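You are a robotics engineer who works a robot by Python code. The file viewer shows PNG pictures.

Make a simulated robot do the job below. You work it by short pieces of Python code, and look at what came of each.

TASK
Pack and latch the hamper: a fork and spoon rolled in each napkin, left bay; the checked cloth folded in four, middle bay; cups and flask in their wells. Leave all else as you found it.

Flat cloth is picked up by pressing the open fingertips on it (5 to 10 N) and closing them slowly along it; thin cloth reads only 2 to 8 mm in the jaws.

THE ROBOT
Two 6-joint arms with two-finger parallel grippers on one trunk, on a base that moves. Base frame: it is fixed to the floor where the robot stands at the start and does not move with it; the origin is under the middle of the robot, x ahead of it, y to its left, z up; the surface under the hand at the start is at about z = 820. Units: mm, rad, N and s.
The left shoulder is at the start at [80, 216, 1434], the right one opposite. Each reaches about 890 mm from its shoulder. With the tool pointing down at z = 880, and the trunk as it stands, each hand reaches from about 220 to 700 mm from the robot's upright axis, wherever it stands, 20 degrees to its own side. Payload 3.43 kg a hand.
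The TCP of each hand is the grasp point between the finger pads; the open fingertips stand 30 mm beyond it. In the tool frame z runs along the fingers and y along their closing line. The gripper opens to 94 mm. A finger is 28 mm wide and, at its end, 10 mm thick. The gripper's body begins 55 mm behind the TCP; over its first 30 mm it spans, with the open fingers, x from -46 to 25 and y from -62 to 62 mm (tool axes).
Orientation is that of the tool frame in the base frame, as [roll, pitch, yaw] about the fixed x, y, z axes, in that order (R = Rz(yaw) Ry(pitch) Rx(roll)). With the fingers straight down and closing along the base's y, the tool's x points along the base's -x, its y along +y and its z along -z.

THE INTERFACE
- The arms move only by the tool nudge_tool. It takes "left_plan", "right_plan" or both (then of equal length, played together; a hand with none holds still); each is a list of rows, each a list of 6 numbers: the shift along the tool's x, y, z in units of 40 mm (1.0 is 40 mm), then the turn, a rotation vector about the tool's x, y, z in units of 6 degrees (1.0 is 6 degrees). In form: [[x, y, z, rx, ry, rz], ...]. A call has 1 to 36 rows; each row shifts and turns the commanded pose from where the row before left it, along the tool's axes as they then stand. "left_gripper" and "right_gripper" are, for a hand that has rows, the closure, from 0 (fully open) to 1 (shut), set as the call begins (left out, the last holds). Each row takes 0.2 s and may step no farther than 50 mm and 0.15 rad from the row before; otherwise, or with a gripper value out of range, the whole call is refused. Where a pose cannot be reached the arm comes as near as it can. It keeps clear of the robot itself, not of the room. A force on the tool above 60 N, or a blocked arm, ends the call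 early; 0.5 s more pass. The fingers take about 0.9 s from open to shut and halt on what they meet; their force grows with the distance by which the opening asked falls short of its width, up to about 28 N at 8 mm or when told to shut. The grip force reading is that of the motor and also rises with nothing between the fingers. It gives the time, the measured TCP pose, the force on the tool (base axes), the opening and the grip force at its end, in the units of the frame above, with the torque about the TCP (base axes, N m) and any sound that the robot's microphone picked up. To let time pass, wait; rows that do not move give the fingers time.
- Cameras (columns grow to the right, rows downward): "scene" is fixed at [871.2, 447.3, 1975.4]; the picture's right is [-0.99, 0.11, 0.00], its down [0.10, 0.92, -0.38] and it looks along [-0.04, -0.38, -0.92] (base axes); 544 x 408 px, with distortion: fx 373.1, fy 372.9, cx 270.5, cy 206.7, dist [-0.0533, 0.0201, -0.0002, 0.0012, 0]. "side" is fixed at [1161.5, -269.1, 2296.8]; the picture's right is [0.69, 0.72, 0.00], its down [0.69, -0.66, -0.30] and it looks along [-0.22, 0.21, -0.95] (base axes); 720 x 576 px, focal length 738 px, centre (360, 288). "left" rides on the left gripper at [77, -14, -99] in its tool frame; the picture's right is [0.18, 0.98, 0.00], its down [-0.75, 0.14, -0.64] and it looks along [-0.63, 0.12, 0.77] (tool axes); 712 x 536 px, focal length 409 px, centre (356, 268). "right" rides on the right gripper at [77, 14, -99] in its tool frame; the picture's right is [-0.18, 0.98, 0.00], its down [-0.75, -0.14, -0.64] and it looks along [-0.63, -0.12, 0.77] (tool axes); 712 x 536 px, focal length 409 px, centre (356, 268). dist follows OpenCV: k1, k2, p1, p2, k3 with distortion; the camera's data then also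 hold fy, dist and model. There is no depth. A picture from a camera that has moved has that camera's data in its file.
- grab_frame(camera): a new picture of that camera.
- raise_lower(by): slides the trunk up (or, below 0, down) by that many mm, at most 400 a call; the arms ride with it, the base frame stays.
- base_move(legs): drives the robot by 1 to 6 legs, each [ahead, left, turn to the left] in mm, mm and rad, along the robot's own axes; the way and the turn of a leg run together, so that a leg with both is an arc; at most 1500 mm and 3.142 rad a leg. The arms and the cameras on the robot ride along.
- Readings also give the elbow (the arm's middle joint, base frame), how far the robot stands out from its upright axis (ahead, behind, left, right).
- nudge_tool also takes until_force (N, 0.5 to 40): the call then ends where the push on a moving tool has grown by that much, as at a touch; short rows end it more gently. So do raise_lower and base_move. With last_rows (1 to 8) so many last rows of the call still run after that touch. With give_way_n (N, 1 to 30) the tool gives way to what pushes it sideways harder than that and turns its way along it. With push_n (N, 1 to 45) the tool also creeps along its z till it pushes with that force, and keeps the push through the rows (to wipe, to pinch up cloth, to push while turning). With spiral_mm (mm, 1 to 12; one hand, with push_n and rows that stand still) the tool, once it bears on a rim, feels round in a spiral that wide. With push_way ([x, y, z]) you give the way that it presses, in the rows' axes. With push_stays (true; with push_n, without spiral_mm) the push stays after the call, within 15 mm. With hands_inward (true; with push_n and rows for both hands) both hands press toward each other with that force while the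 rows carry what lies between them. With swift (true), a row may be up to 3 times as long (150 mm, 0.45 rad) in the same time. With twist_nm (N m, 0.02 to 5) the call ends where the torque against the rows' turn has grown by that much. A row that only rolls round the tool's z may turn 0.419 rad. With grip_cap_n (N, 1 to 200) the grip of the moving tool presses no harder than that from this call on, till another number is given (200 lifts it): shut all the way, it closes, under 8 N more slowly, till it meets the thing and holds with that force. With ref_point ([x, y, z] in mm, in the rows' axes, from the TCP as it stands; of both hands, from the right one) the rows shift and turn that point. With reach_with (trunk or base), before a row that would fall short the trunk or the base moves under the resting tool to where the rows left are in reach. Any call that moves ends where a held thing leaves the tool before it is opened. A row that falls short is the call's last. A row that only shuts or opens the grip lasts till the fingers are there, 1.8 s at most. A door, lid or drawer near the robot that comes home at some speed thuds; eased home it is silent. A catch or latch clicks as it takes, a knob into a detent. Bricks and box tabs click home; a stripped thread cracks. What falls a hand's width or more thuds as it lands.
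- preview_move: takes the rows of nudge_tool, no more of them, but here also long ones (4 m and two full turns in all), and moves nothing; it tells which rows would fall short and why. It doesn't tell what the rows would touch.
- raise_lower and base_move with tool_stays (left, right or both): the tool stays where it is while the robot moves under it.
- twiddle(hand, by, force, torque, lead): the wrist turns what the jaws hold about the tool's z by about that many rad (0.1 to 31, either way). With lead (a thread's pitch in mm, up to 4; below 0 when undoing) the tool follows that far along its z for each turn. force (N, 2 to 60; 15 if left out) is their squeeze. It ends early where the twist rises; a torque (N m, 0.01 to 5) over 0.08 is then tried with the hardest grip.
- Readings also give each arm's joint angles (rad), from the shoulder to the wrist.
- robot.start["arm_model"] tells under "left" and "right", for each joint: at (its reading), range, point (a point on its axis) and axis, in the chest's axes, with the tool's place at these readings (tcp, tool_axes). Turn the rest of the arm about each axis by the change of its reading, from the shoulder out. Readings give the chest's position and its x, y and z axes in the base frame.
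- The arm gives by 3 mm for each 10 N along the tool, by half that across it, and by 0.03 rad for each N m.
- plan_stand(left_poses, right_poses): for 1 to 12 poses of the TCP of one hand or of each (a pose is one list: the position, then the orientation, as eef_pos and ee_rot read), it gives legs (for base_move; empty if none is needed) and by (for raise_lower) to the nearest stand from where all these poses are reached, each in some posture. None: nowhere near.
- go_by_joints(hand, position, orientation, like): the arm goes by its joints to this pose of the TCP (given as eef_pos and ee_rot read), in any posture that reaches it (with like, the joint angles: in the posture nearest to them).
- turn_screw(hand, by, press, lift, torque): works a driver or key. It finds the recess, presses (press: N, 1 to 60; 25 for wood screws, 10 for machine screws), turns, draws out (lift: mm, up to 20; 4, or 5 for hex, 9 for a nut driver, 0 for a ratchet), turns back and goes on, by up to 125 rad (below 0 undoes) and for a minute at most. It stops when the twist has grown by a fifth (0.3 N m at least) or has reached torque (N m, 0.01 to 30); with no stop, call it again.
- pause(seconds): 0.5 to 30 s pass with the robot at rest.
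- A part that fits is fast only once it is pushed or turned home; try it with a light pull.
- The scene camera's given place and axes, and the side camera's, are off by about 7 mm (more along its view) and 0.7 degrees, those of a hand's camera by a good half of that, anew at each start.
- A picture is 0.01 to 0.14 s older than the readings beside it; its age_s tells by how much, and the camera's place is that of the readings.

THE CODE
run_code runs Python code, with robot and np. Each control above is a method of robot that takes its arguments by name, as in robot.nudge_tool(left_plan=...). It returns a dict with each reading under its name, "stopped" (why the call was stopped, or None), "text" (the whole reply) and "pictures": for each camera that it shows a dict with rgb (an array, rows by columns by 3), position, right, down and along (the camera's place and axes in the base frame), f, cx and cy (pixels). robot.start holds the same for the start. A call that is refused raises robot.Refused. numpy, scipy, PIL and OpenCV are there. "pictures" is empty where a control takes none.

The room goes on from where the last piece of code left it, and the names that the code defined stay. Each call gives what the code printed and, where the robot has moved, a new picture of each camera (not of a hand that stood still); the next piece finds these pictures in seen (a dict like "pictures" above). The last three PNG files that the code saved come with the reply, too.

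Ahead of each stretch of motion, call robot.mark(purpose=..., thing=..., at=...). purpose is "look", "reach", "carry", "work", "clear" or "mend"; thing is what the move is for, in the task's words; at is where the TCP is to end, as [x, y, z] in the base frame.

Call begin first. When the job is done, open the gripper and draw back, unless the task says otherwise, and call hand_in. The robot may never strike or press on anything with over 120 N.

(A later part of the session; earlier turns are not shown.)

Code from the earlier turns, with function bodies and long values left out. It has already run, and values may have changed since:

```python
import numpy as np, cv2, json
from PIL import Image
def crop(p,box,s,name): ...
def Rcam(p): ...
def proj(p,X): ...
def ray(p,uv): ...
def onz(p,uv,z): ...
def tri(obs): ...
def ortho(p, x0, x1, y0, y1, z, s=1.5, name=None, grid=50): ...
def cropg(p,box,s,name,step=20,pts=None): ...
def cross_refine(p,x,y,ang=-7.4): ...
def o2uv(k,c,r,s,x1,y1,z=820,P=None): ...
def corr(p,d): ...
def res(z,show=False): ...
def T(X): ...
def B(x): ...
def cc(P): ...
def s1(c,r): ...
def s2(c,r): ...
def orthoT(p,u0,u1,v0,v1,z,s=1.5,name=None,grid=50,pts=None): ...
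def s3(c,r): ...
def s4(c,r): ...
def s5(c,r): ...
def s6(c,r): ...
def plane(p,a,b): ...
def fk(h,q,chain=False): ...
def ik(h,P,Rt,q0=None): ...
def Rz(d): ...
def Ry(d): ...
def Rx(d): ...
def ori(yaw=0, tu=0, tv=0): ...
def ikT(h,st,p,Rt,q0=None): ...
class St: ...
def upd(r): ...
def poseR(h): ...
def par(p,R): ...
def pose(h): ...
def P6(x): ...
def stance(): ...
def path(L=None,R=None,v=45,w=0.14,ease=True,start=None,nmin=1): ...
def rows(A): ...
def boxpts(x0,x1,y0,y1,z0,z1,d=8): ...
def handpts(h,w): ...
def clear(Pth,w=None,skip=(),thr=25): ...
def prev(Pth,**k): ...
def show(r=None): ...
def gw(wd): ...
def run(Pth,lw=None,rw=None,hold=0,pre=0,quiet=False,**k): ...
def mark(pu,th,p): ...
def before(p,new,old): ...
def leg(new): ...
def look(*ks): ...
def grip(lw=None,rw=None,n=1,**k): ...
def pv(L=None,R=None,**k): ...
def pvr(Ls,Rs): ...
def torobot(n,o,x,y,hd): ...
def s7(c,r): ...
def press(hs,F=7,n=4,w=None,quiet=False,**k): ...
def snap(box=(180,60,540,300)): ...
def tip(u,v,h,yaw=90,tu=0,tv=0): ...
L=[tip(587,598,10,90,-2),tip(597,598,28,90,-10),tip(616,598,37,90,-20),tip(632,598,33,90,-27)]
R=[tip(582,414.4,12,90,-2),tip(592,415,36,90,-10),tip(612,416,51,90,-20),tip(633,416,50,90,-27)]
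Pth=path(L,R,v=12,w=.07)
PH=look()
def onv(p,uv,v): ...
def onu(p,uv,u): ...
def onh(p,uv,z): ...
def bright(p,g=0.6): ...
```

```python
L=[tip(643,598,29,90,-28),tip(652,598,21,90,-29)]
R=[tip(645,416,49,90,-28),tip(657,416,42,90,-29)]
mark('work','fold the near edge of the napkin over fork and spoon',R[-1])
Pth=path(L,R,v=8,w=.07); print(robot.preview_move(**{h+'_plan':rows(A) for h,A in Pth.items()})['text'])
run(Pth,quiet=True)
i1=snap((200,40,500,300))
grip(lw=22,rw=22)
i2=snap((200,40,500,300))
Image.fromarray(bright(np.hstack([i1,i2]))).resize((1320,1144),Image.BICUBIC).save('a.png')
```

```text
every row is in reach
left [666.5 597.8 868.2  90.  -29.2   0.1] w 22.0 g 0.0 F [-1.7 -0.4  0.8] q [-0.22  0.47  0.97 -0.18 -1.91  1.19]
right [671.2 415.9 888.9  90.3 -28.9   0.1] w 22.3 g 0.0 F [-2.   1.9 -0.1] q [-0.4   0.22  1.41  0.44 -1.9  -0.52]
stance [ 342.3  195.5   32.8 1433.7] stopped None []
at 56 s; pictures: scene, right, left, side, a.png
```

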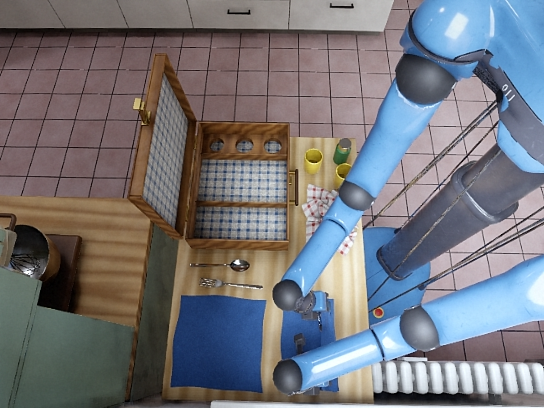

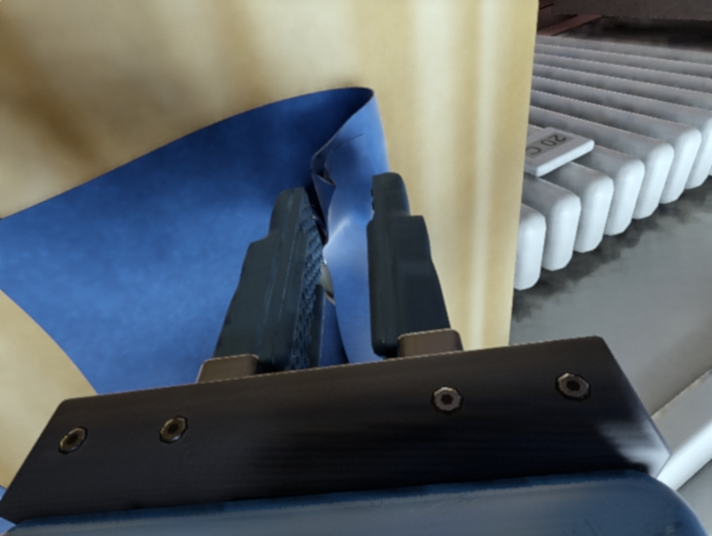

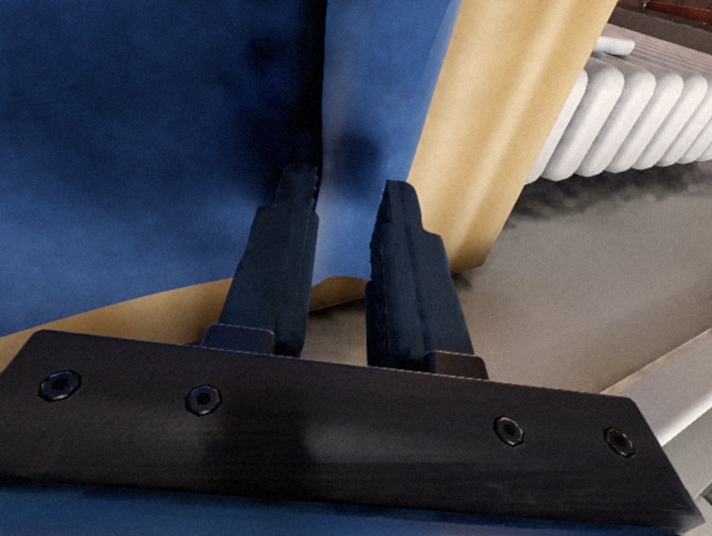

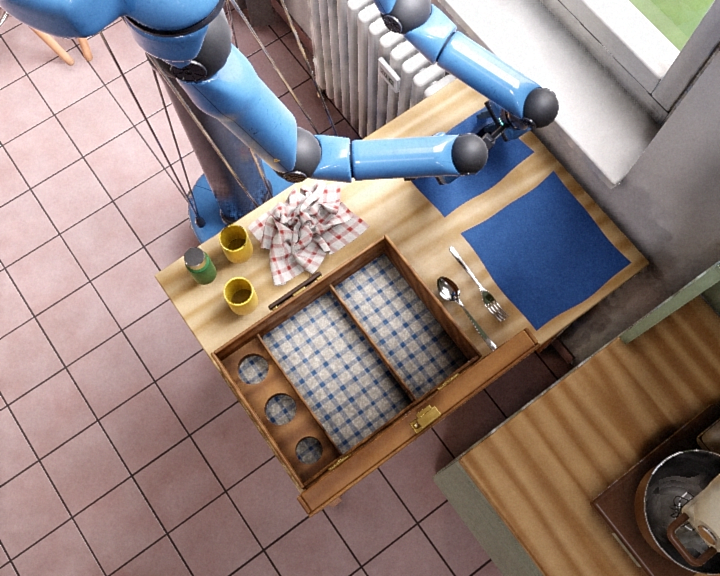

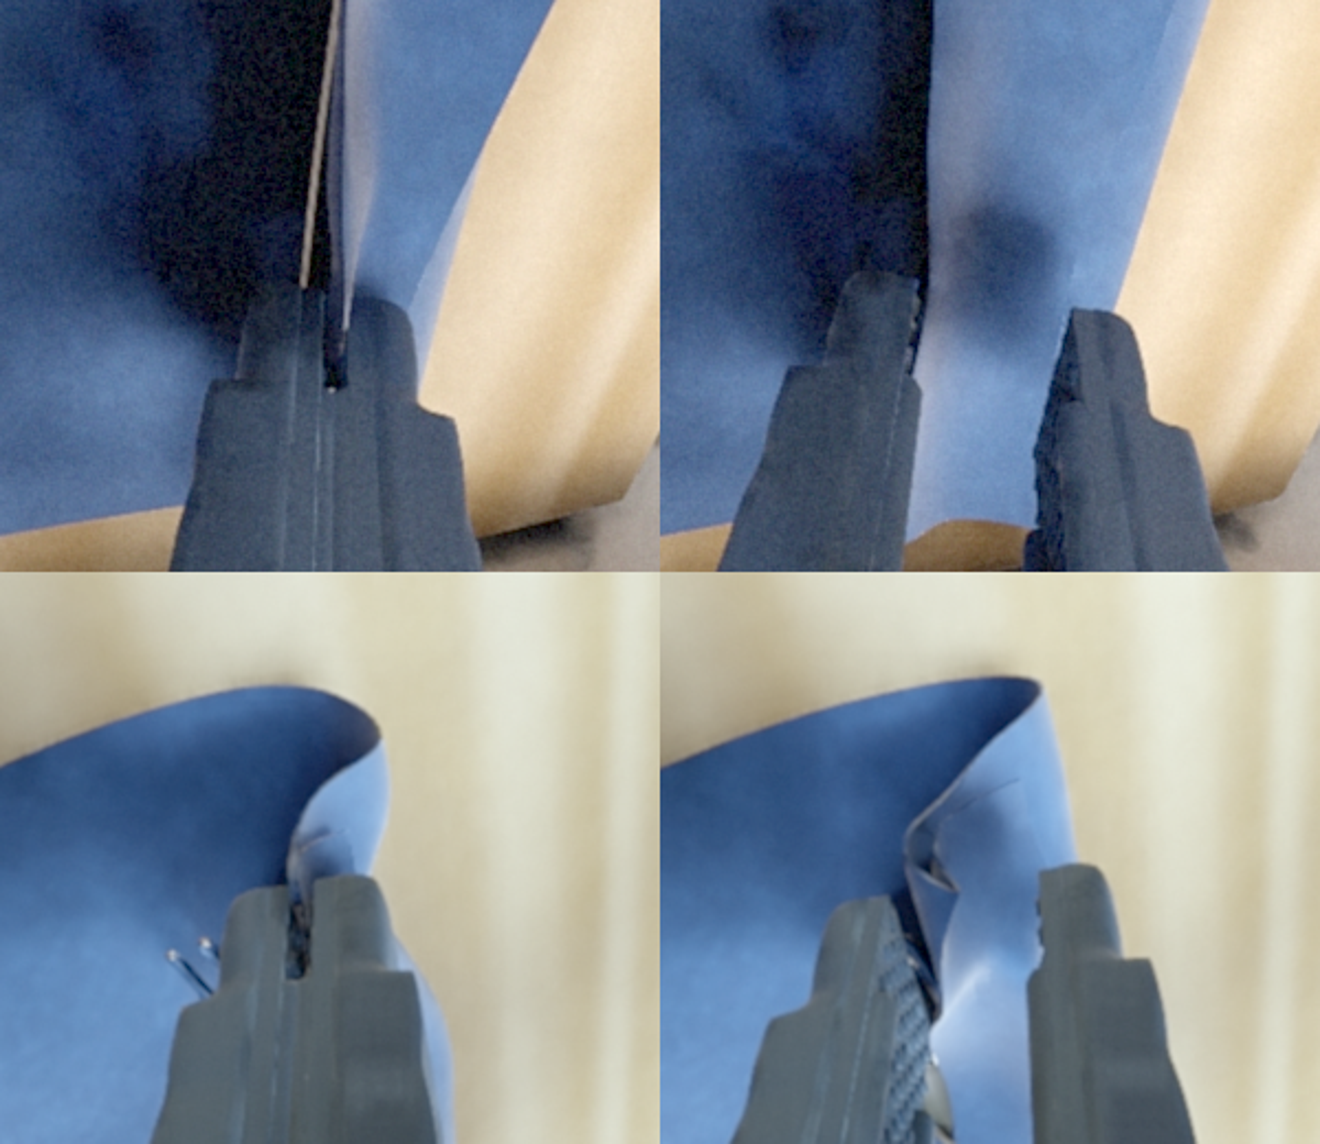

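```python
L=[tip(664,598,42,90,-26),tip(700,598,48,90,-10),tip(722,598,30,90,0)]
R=[tip(668,416,62,90,-26),tip(702,420,60,90,-10),tip(722,424,30,90,0)]
mark('clear','napkin flap',R[-1])
Pth=path(L,R,v=30); print(robot.preview_move(**{h+'_plan':rows(A) for h,A in Pth.items()})['text'],clear(Pth,thr=14))
run(Pth)
PI=look()
orthoT(PI['side'],560,830,340,680,830,3,'a.png',20)
orthoT(PI['scene'],560,830,340,680,830,3,'b.png',20)
```

```text
every row is in reach {('left', 'finger', 'table'): (11, 0), 'hands': (25, 6)}
left [722.3 598.2 881.1  90.    0.1   0.1] w 22.0 g 0.1 F [-1.7 -0.7 -0.4] q [-0.18  0.31  1.34 -0.   -1.64  1.18]
right [722.6 424.5 881.   90.1  -0.1  -0.3] w 22.3 g 0.0 F [-2.   0.   2.5] q [-0.51  0.17  1.53 -0.   -1.7  -0.49]
stance [ 342.5  195.6   32.8 1433.7] stopped None []
at 57 s; pictures: scene, right, left, side, a.png, b.png
```

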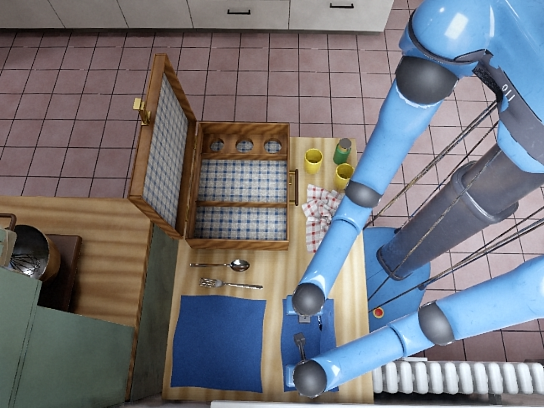

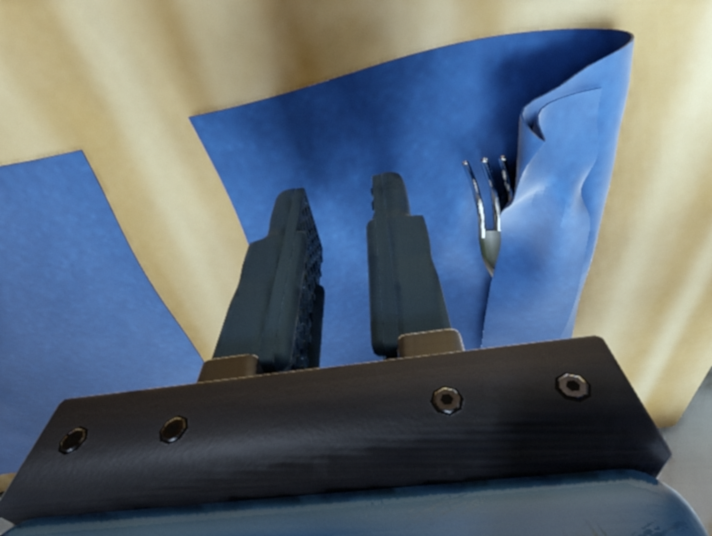

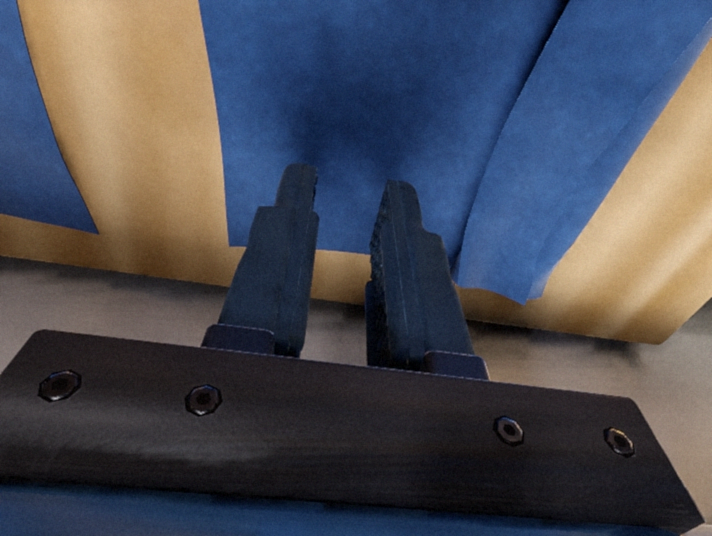

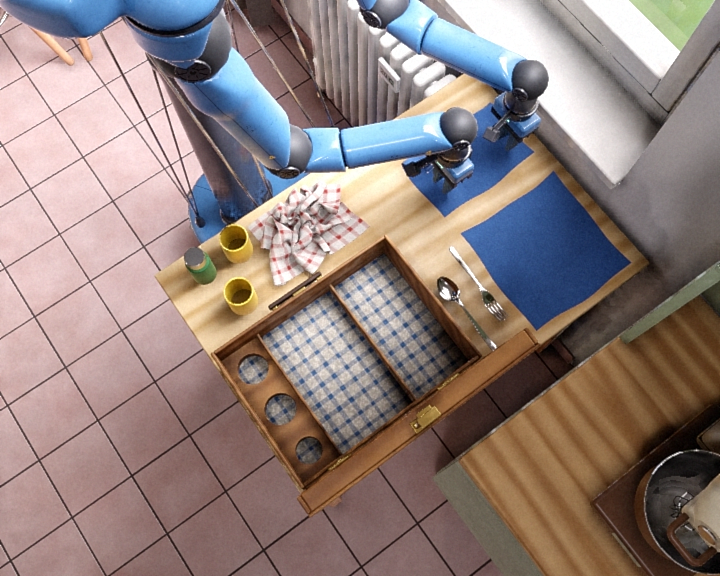

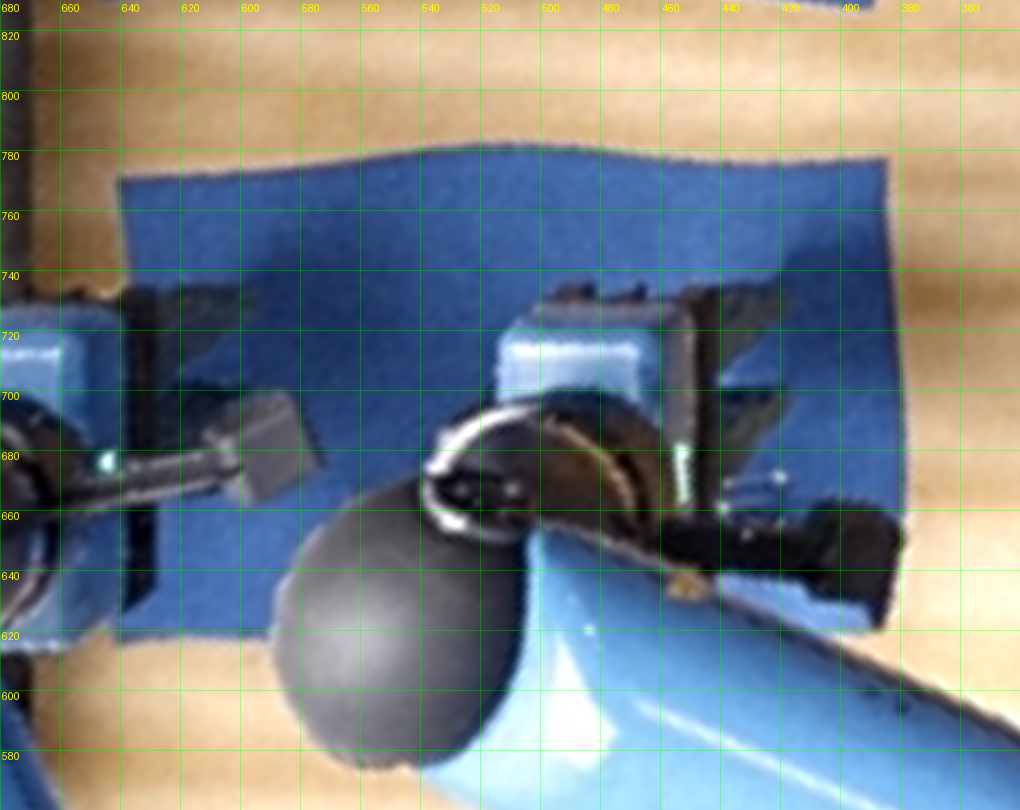

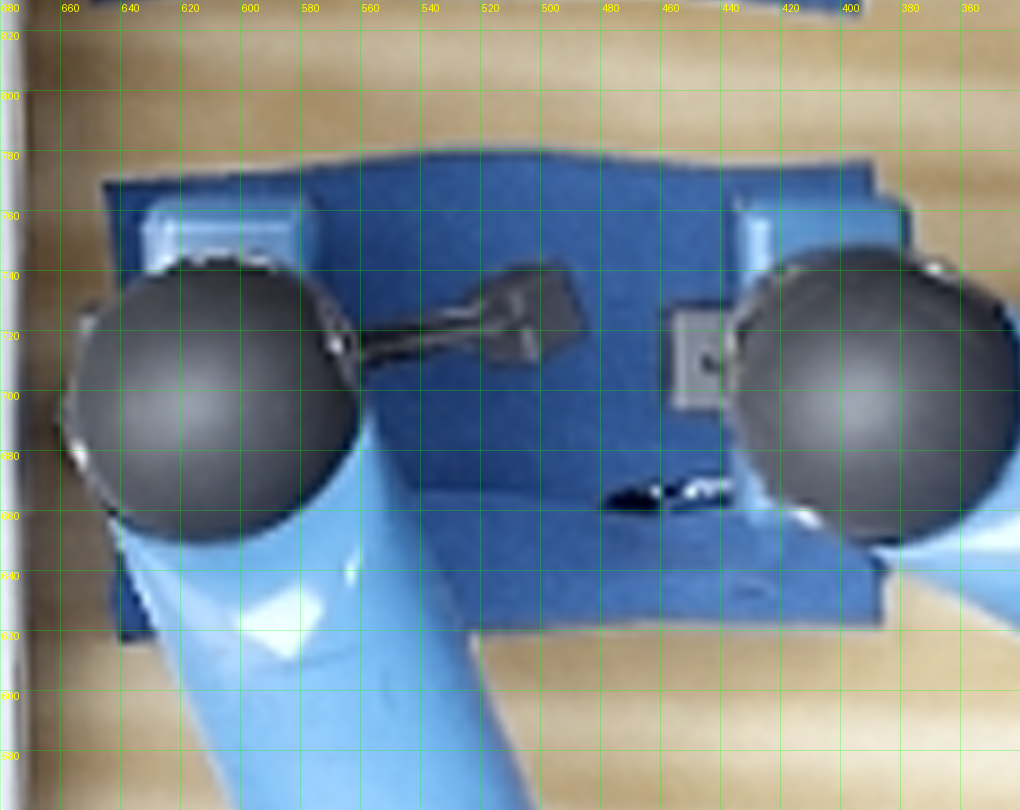

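```python
mark('work','slide the napkin clear of the window sill',(735,394,851))
run(path([(720,598,854,90)],[(720,424,854,90)],v=20),quiet=True)
press(['left','right'],5,3,quiet=True)
pl,pr=pose('left'),pose('right')
d=np.array([14,-30,0,0,0,0])
run(path([pl+d],[pr+d],v=8),push_n=5)
PJ=look()
orthoT(PJ['left'],600,830,480,680,822,4,'a.png',10)
orthoT(PJ['right'],600,830,320,520,822,4,'b.png',10)
```

```text
left [733.8 568.3 851.1  90.    0.1   0.2] w 22.0 g 0.1 F [-2.6  1.2  4.5] q [-0.25  0.32  1.22 -0.   -1.54  1.25]
right [732.6 394.4 851.1  90.1   0.    0.3] w 22.3 g 0.1 F [-1.6  3.6  5.5] q [-0.44  0.11  1.51  0.   -1.62 -0.55]
stance [ 341.3  195.2   32.9 1433.7] stopped None []
at 61 s; pictures: scene, right, left, side, a.png, b.png
```

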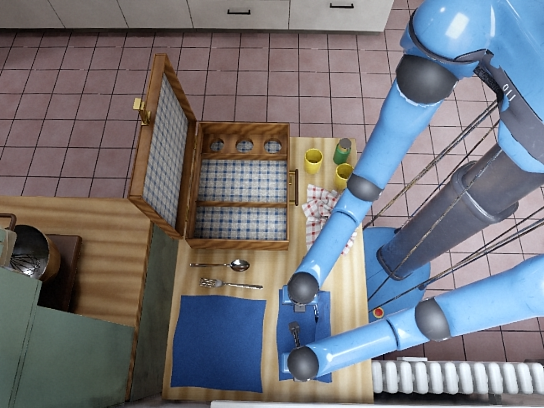

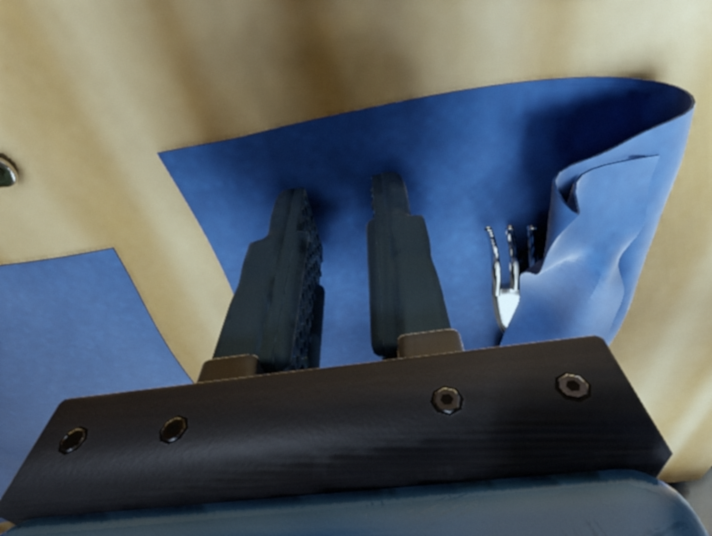

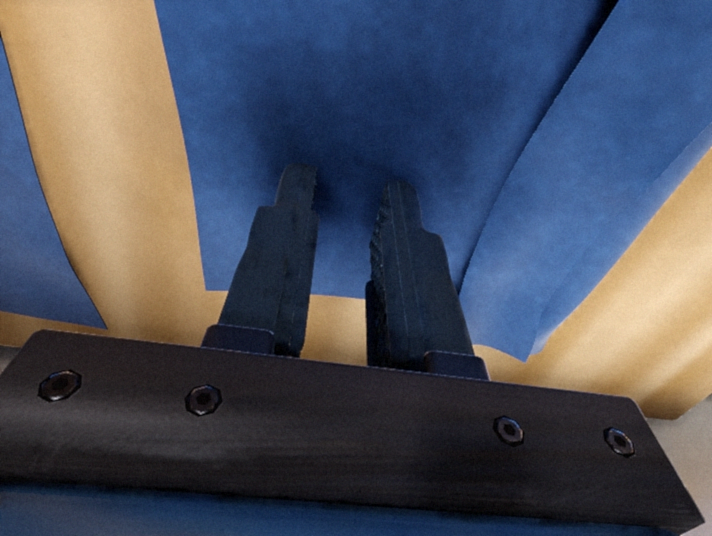

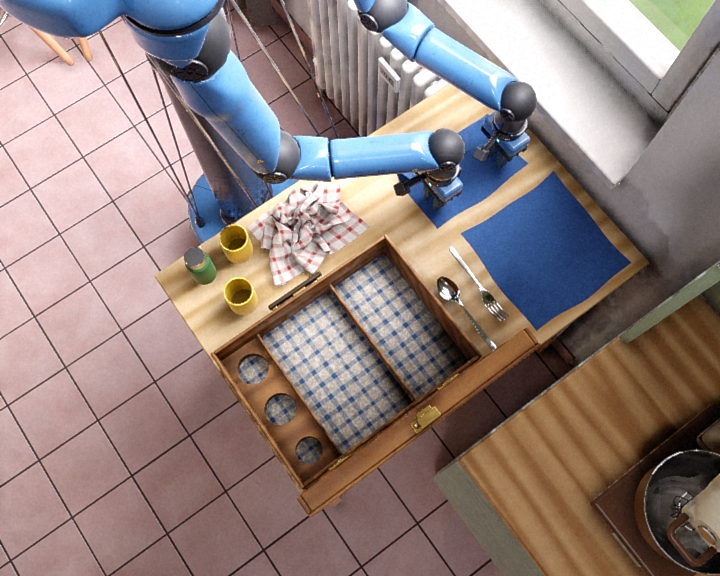

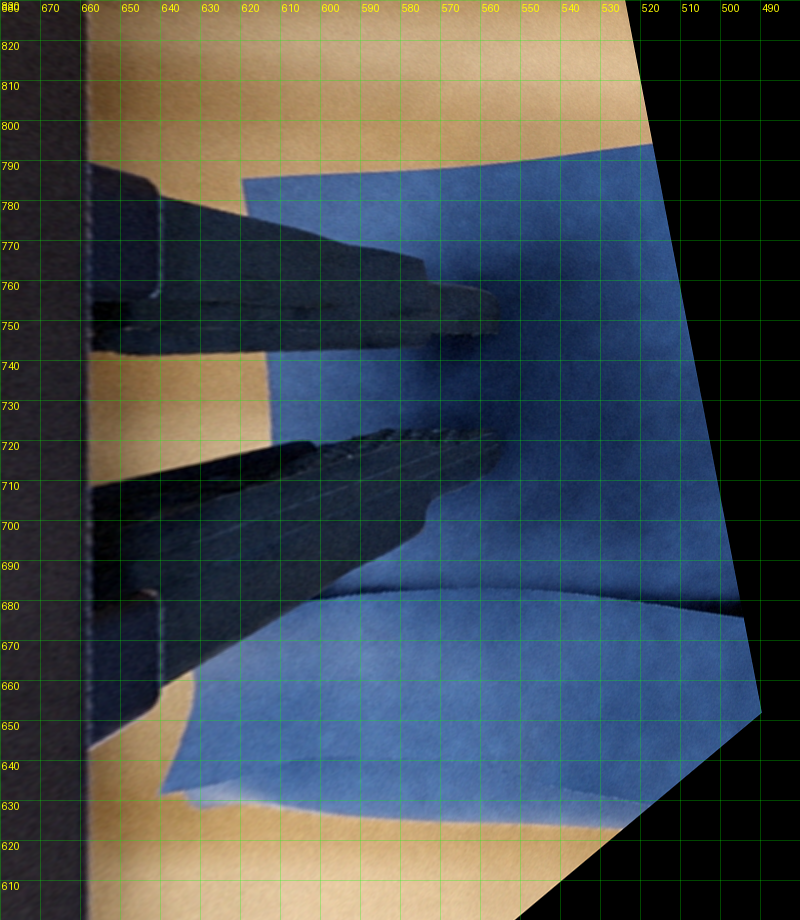

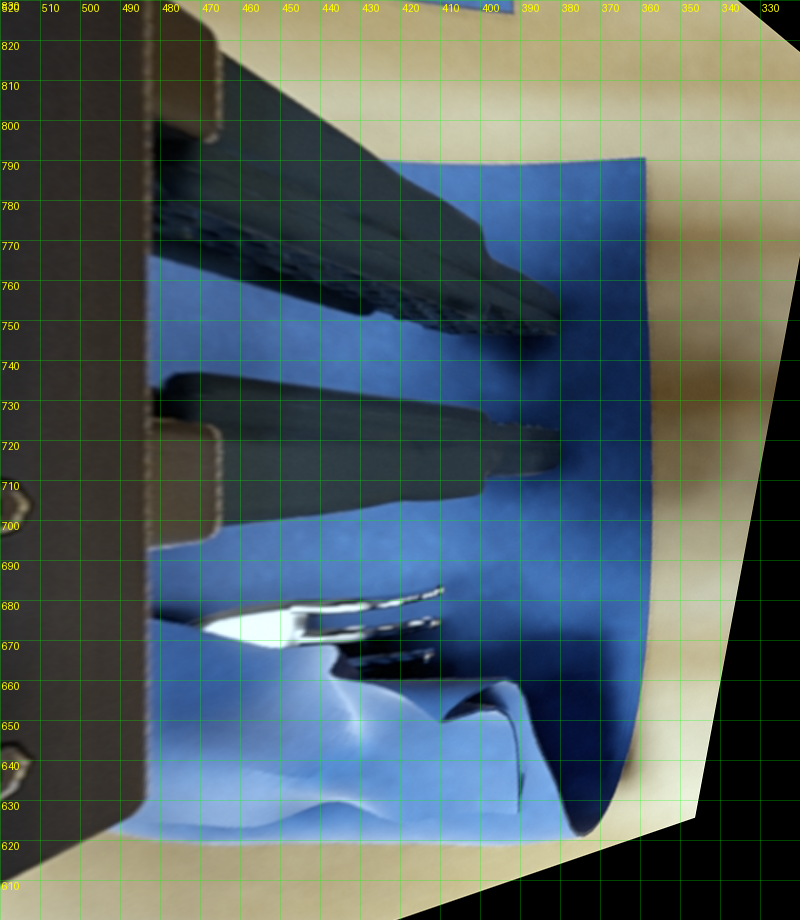

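```python
mark('mend','open the napkin flap with the doubled-back hem',(652,378,896))
pl,pr=pose('left'),pose('right')
Pth=path([(pl[0]-3,pl[1]+2,872,90),(690,592,888,90),(656,603,885,90)],[(pr[0]-2,pr[1]-1,878,90),(695,383,900,90),(652,376,897,90)],v=30)
print(clear(Pth,thr=12))
run(Pth,lw=4,rw=4,pre=0) if False else None
A={h:Pth[h] for h in Pth}
run({h:A[h][:3] for h in A},quiet=True); run({h:A[h][2:] for h in A},lw=3,rw=3)
PK=look()
orthoT(PK['left'],590,750,520,680,826,5,'a.png',10)
cropg(bright(PK['right']),(150,60,560,380),2.6,'b.png')
cropg(bright(PJ['right']),(400,40,712,360),2.6,'c.png')
```

```text
{('left', 'finger', 'table'): (1, 0), ('right', 'finger', 'table'): (1, 0), 'hands': (25, 0), ('left', 'body', 'sill'): (10, 6)}
left [655.7 602.1 882.5  89.9   0.1  -0.3] w 2.2 g 0.1 F [-1.3 -1.1  0.6] q [-0.1   0.14  1.57  0.01 -1.71  1.1 ]
right [652.5 375.9 895.3  90.   -0.1  -0.3] w 2.5 g 0.1 F [0.1 1.3 0.4] q [-0.62 -0.03  1.81 -0.   -1.79 -0.38]
stance [ 342.4  195.4   32.8 1433.7] stopped None []
at 63 s; pictures: scene, right, left, side, a.png, b.png, c.png
```

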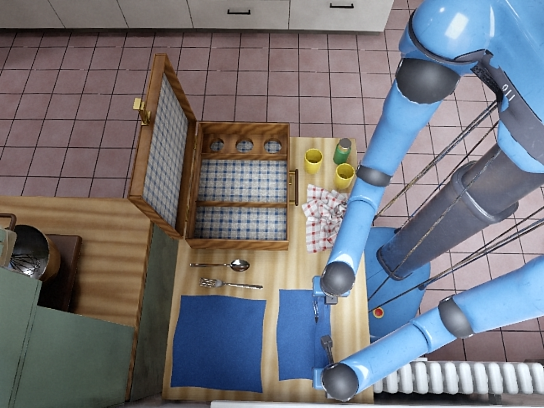

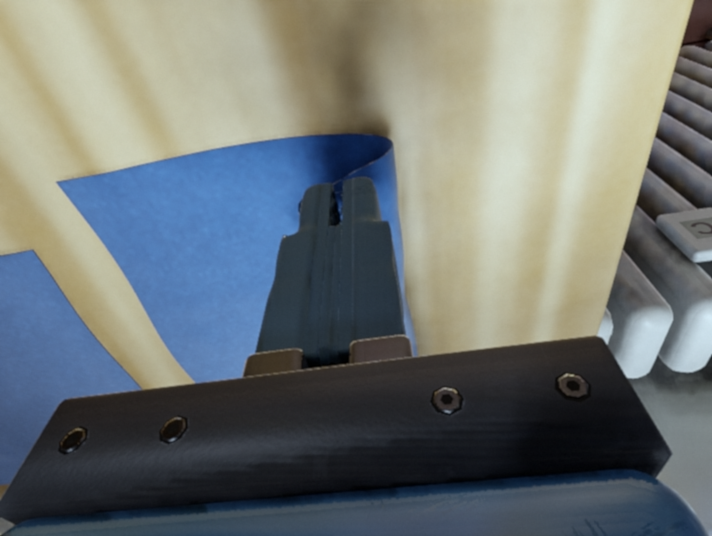

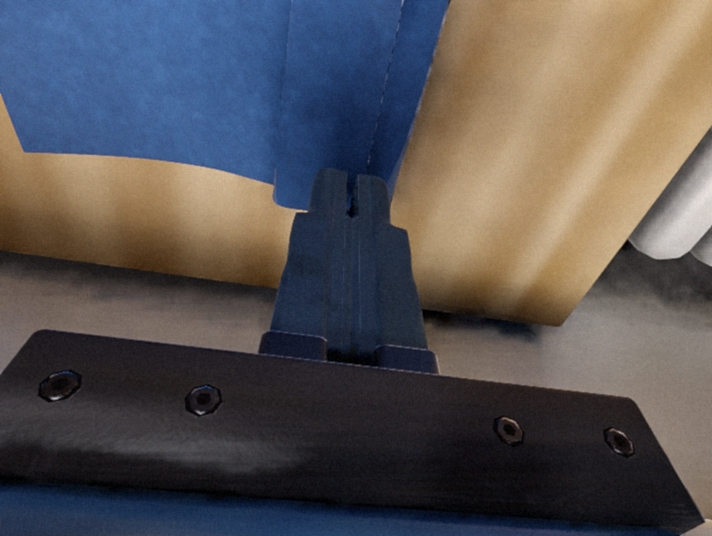

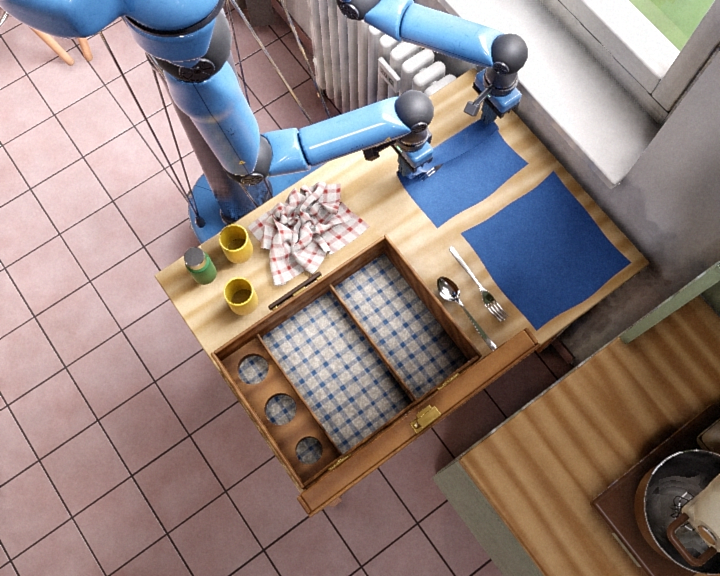

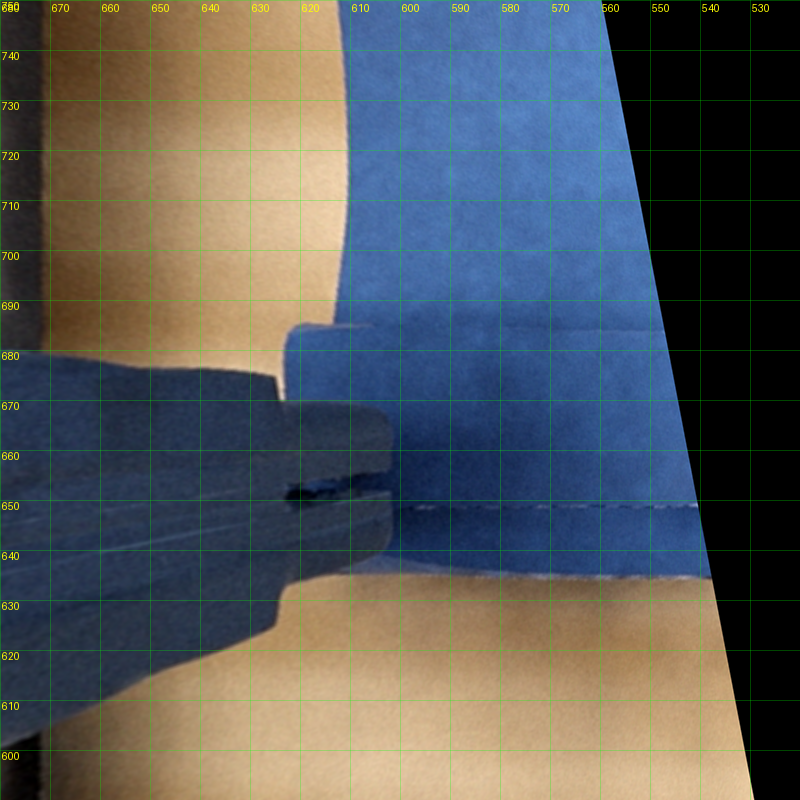

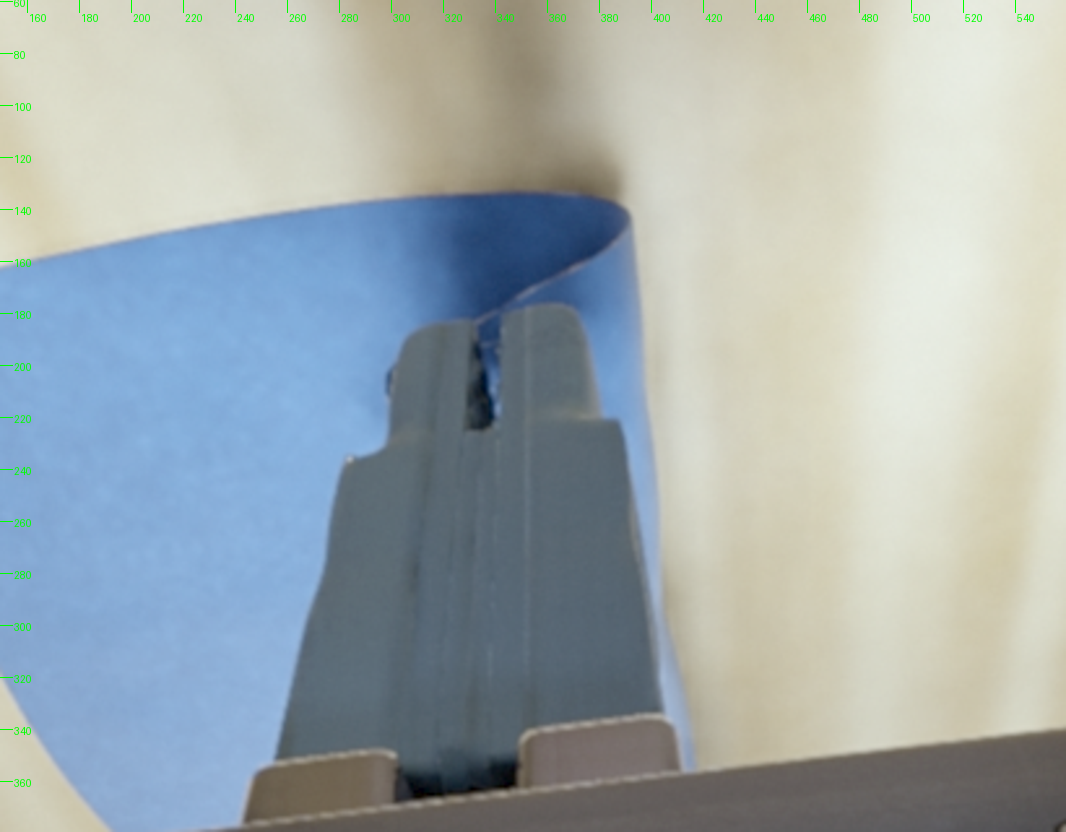

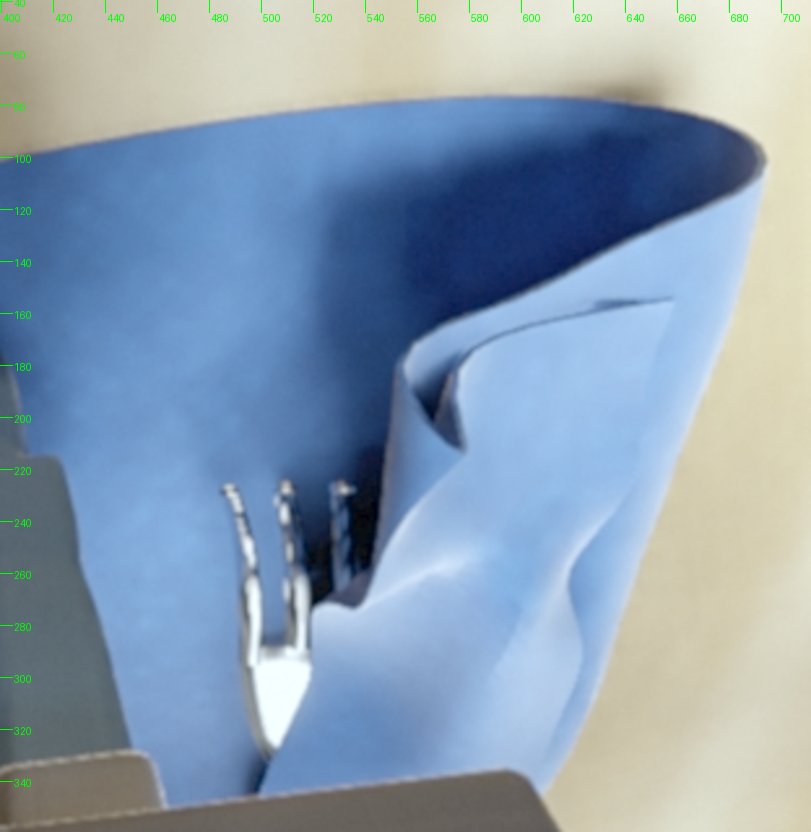

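```python
for n,a,b in[('tine',(488,227),(283.5,236)),('foldB',(694,102),(391,143)),('apex',(555,180),(298,205))]:
    X,e=tri([(PJ['right'],a),(PK['right'],b)]); print(n,np.round(T(X)),np.round(e,1))
for z_ in(835,845,855): print(z_,np.round(onh(PJ['right'],(658,155),z_)),np.round(onh(PJ['right'],(580,175),z_)))
orthoT(PK['side'],580,830,330,660,830,3.4,'a.png',20)
orthoT(PK['scene'],580,830,330,660,830,3.4,'b.png',20)
```

```text
tine [688. 395. 842.] [0.5 0.5]
foldB [634. 364. 839.] [1.6 1.6]
apex [674. 374. 853.] [0.4 0.4]
835 [636. 383. 835.] [658. 385. 835.]
845 [643. 377. 845.] [663. 379. 845.]
855 [650. 371. 855.] [668. 373. 855.]
at 63 s; pictures: a.png, b.png
```

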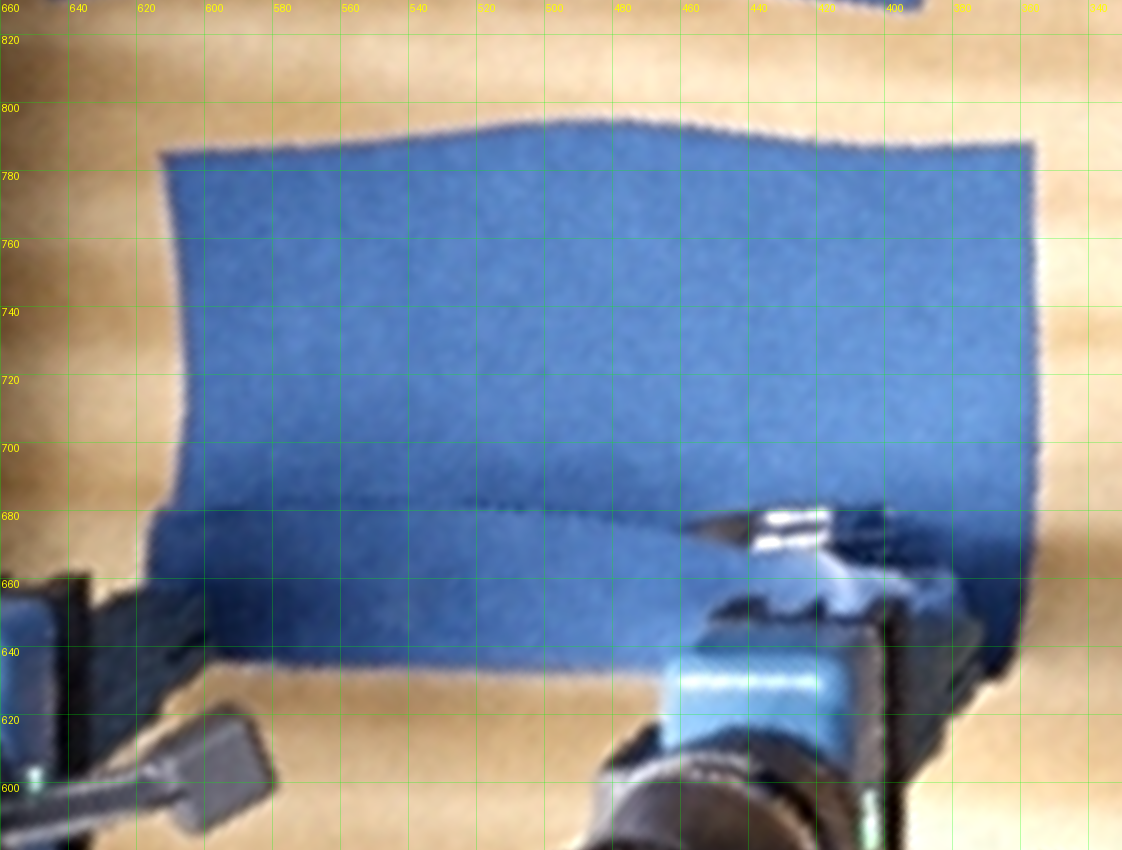

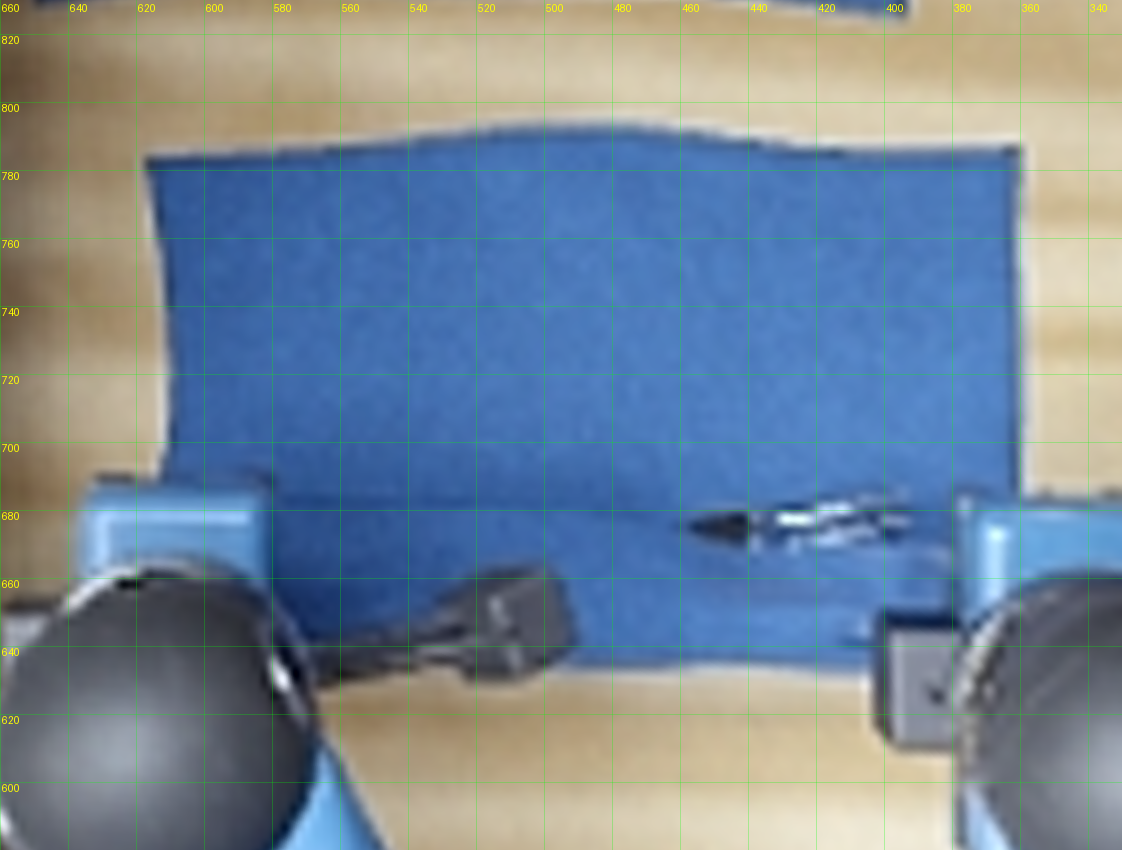

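```python
mark('mend','open the napkin flap with the doubled-back hem',(540,379,852))
run(path([(659,604,858,90)],[(657,379,858,90)],v=15),quiet=True)
press(['left','right'],3,3)
i1=snap((120,40,600,340))
pl,pr=pose('left'),pose('right'); d=np.array([-30,0,0,0,0,0])
run(path([pl+d],[pr+d],v=8),push_n=3)
i2=snap((120,40,600,340))
Image.fromarray(bright(np.hstack([i1,i2]))).resize((1440,900),Image.BICUBIC).save('a.png')
PL=look(); orthoT(PL['side'],520,830,330,660,826,3,'b.png',20)
```

```text
left [659.3 604.3 857.4  90.3  -0.1  -0.1] w 2.2 g 0.0 F [-0.6  0.3  0.7] q [-0.11  0.15  1.48  0.   -1.63  1.11]
right [657.7 378.7 856.6  90.1  -0.2   0.1] w 2.5 g 0.1 F [-1.6  0.6  1.1] q [-0.61 -0.03  1.69  0.   -1.66 -0.39]
stance [ 342.4  195.4   32.8 1433.7] stopped None []
left [629.5 604.  855.6  90.3  -0.   -0.1] w 1.8 g 0.0 F [ 0.6 -2.2  4. ] q [-0.07  0.08  1.57  0.   -1.64  1.08]
right [627.4 378.6 852.9  90.   -0.1   0.1] w 2.5 g 0.1 F [0.6 0.3 0.6] q [-0.69 -0.06  1.7   0.   -1.65 -0.31]
stance [ 342.4  195.1   32.8 1433.7] stopped None []
at 67 s; pictures: scene, right, left, side, a.png, b.png
```

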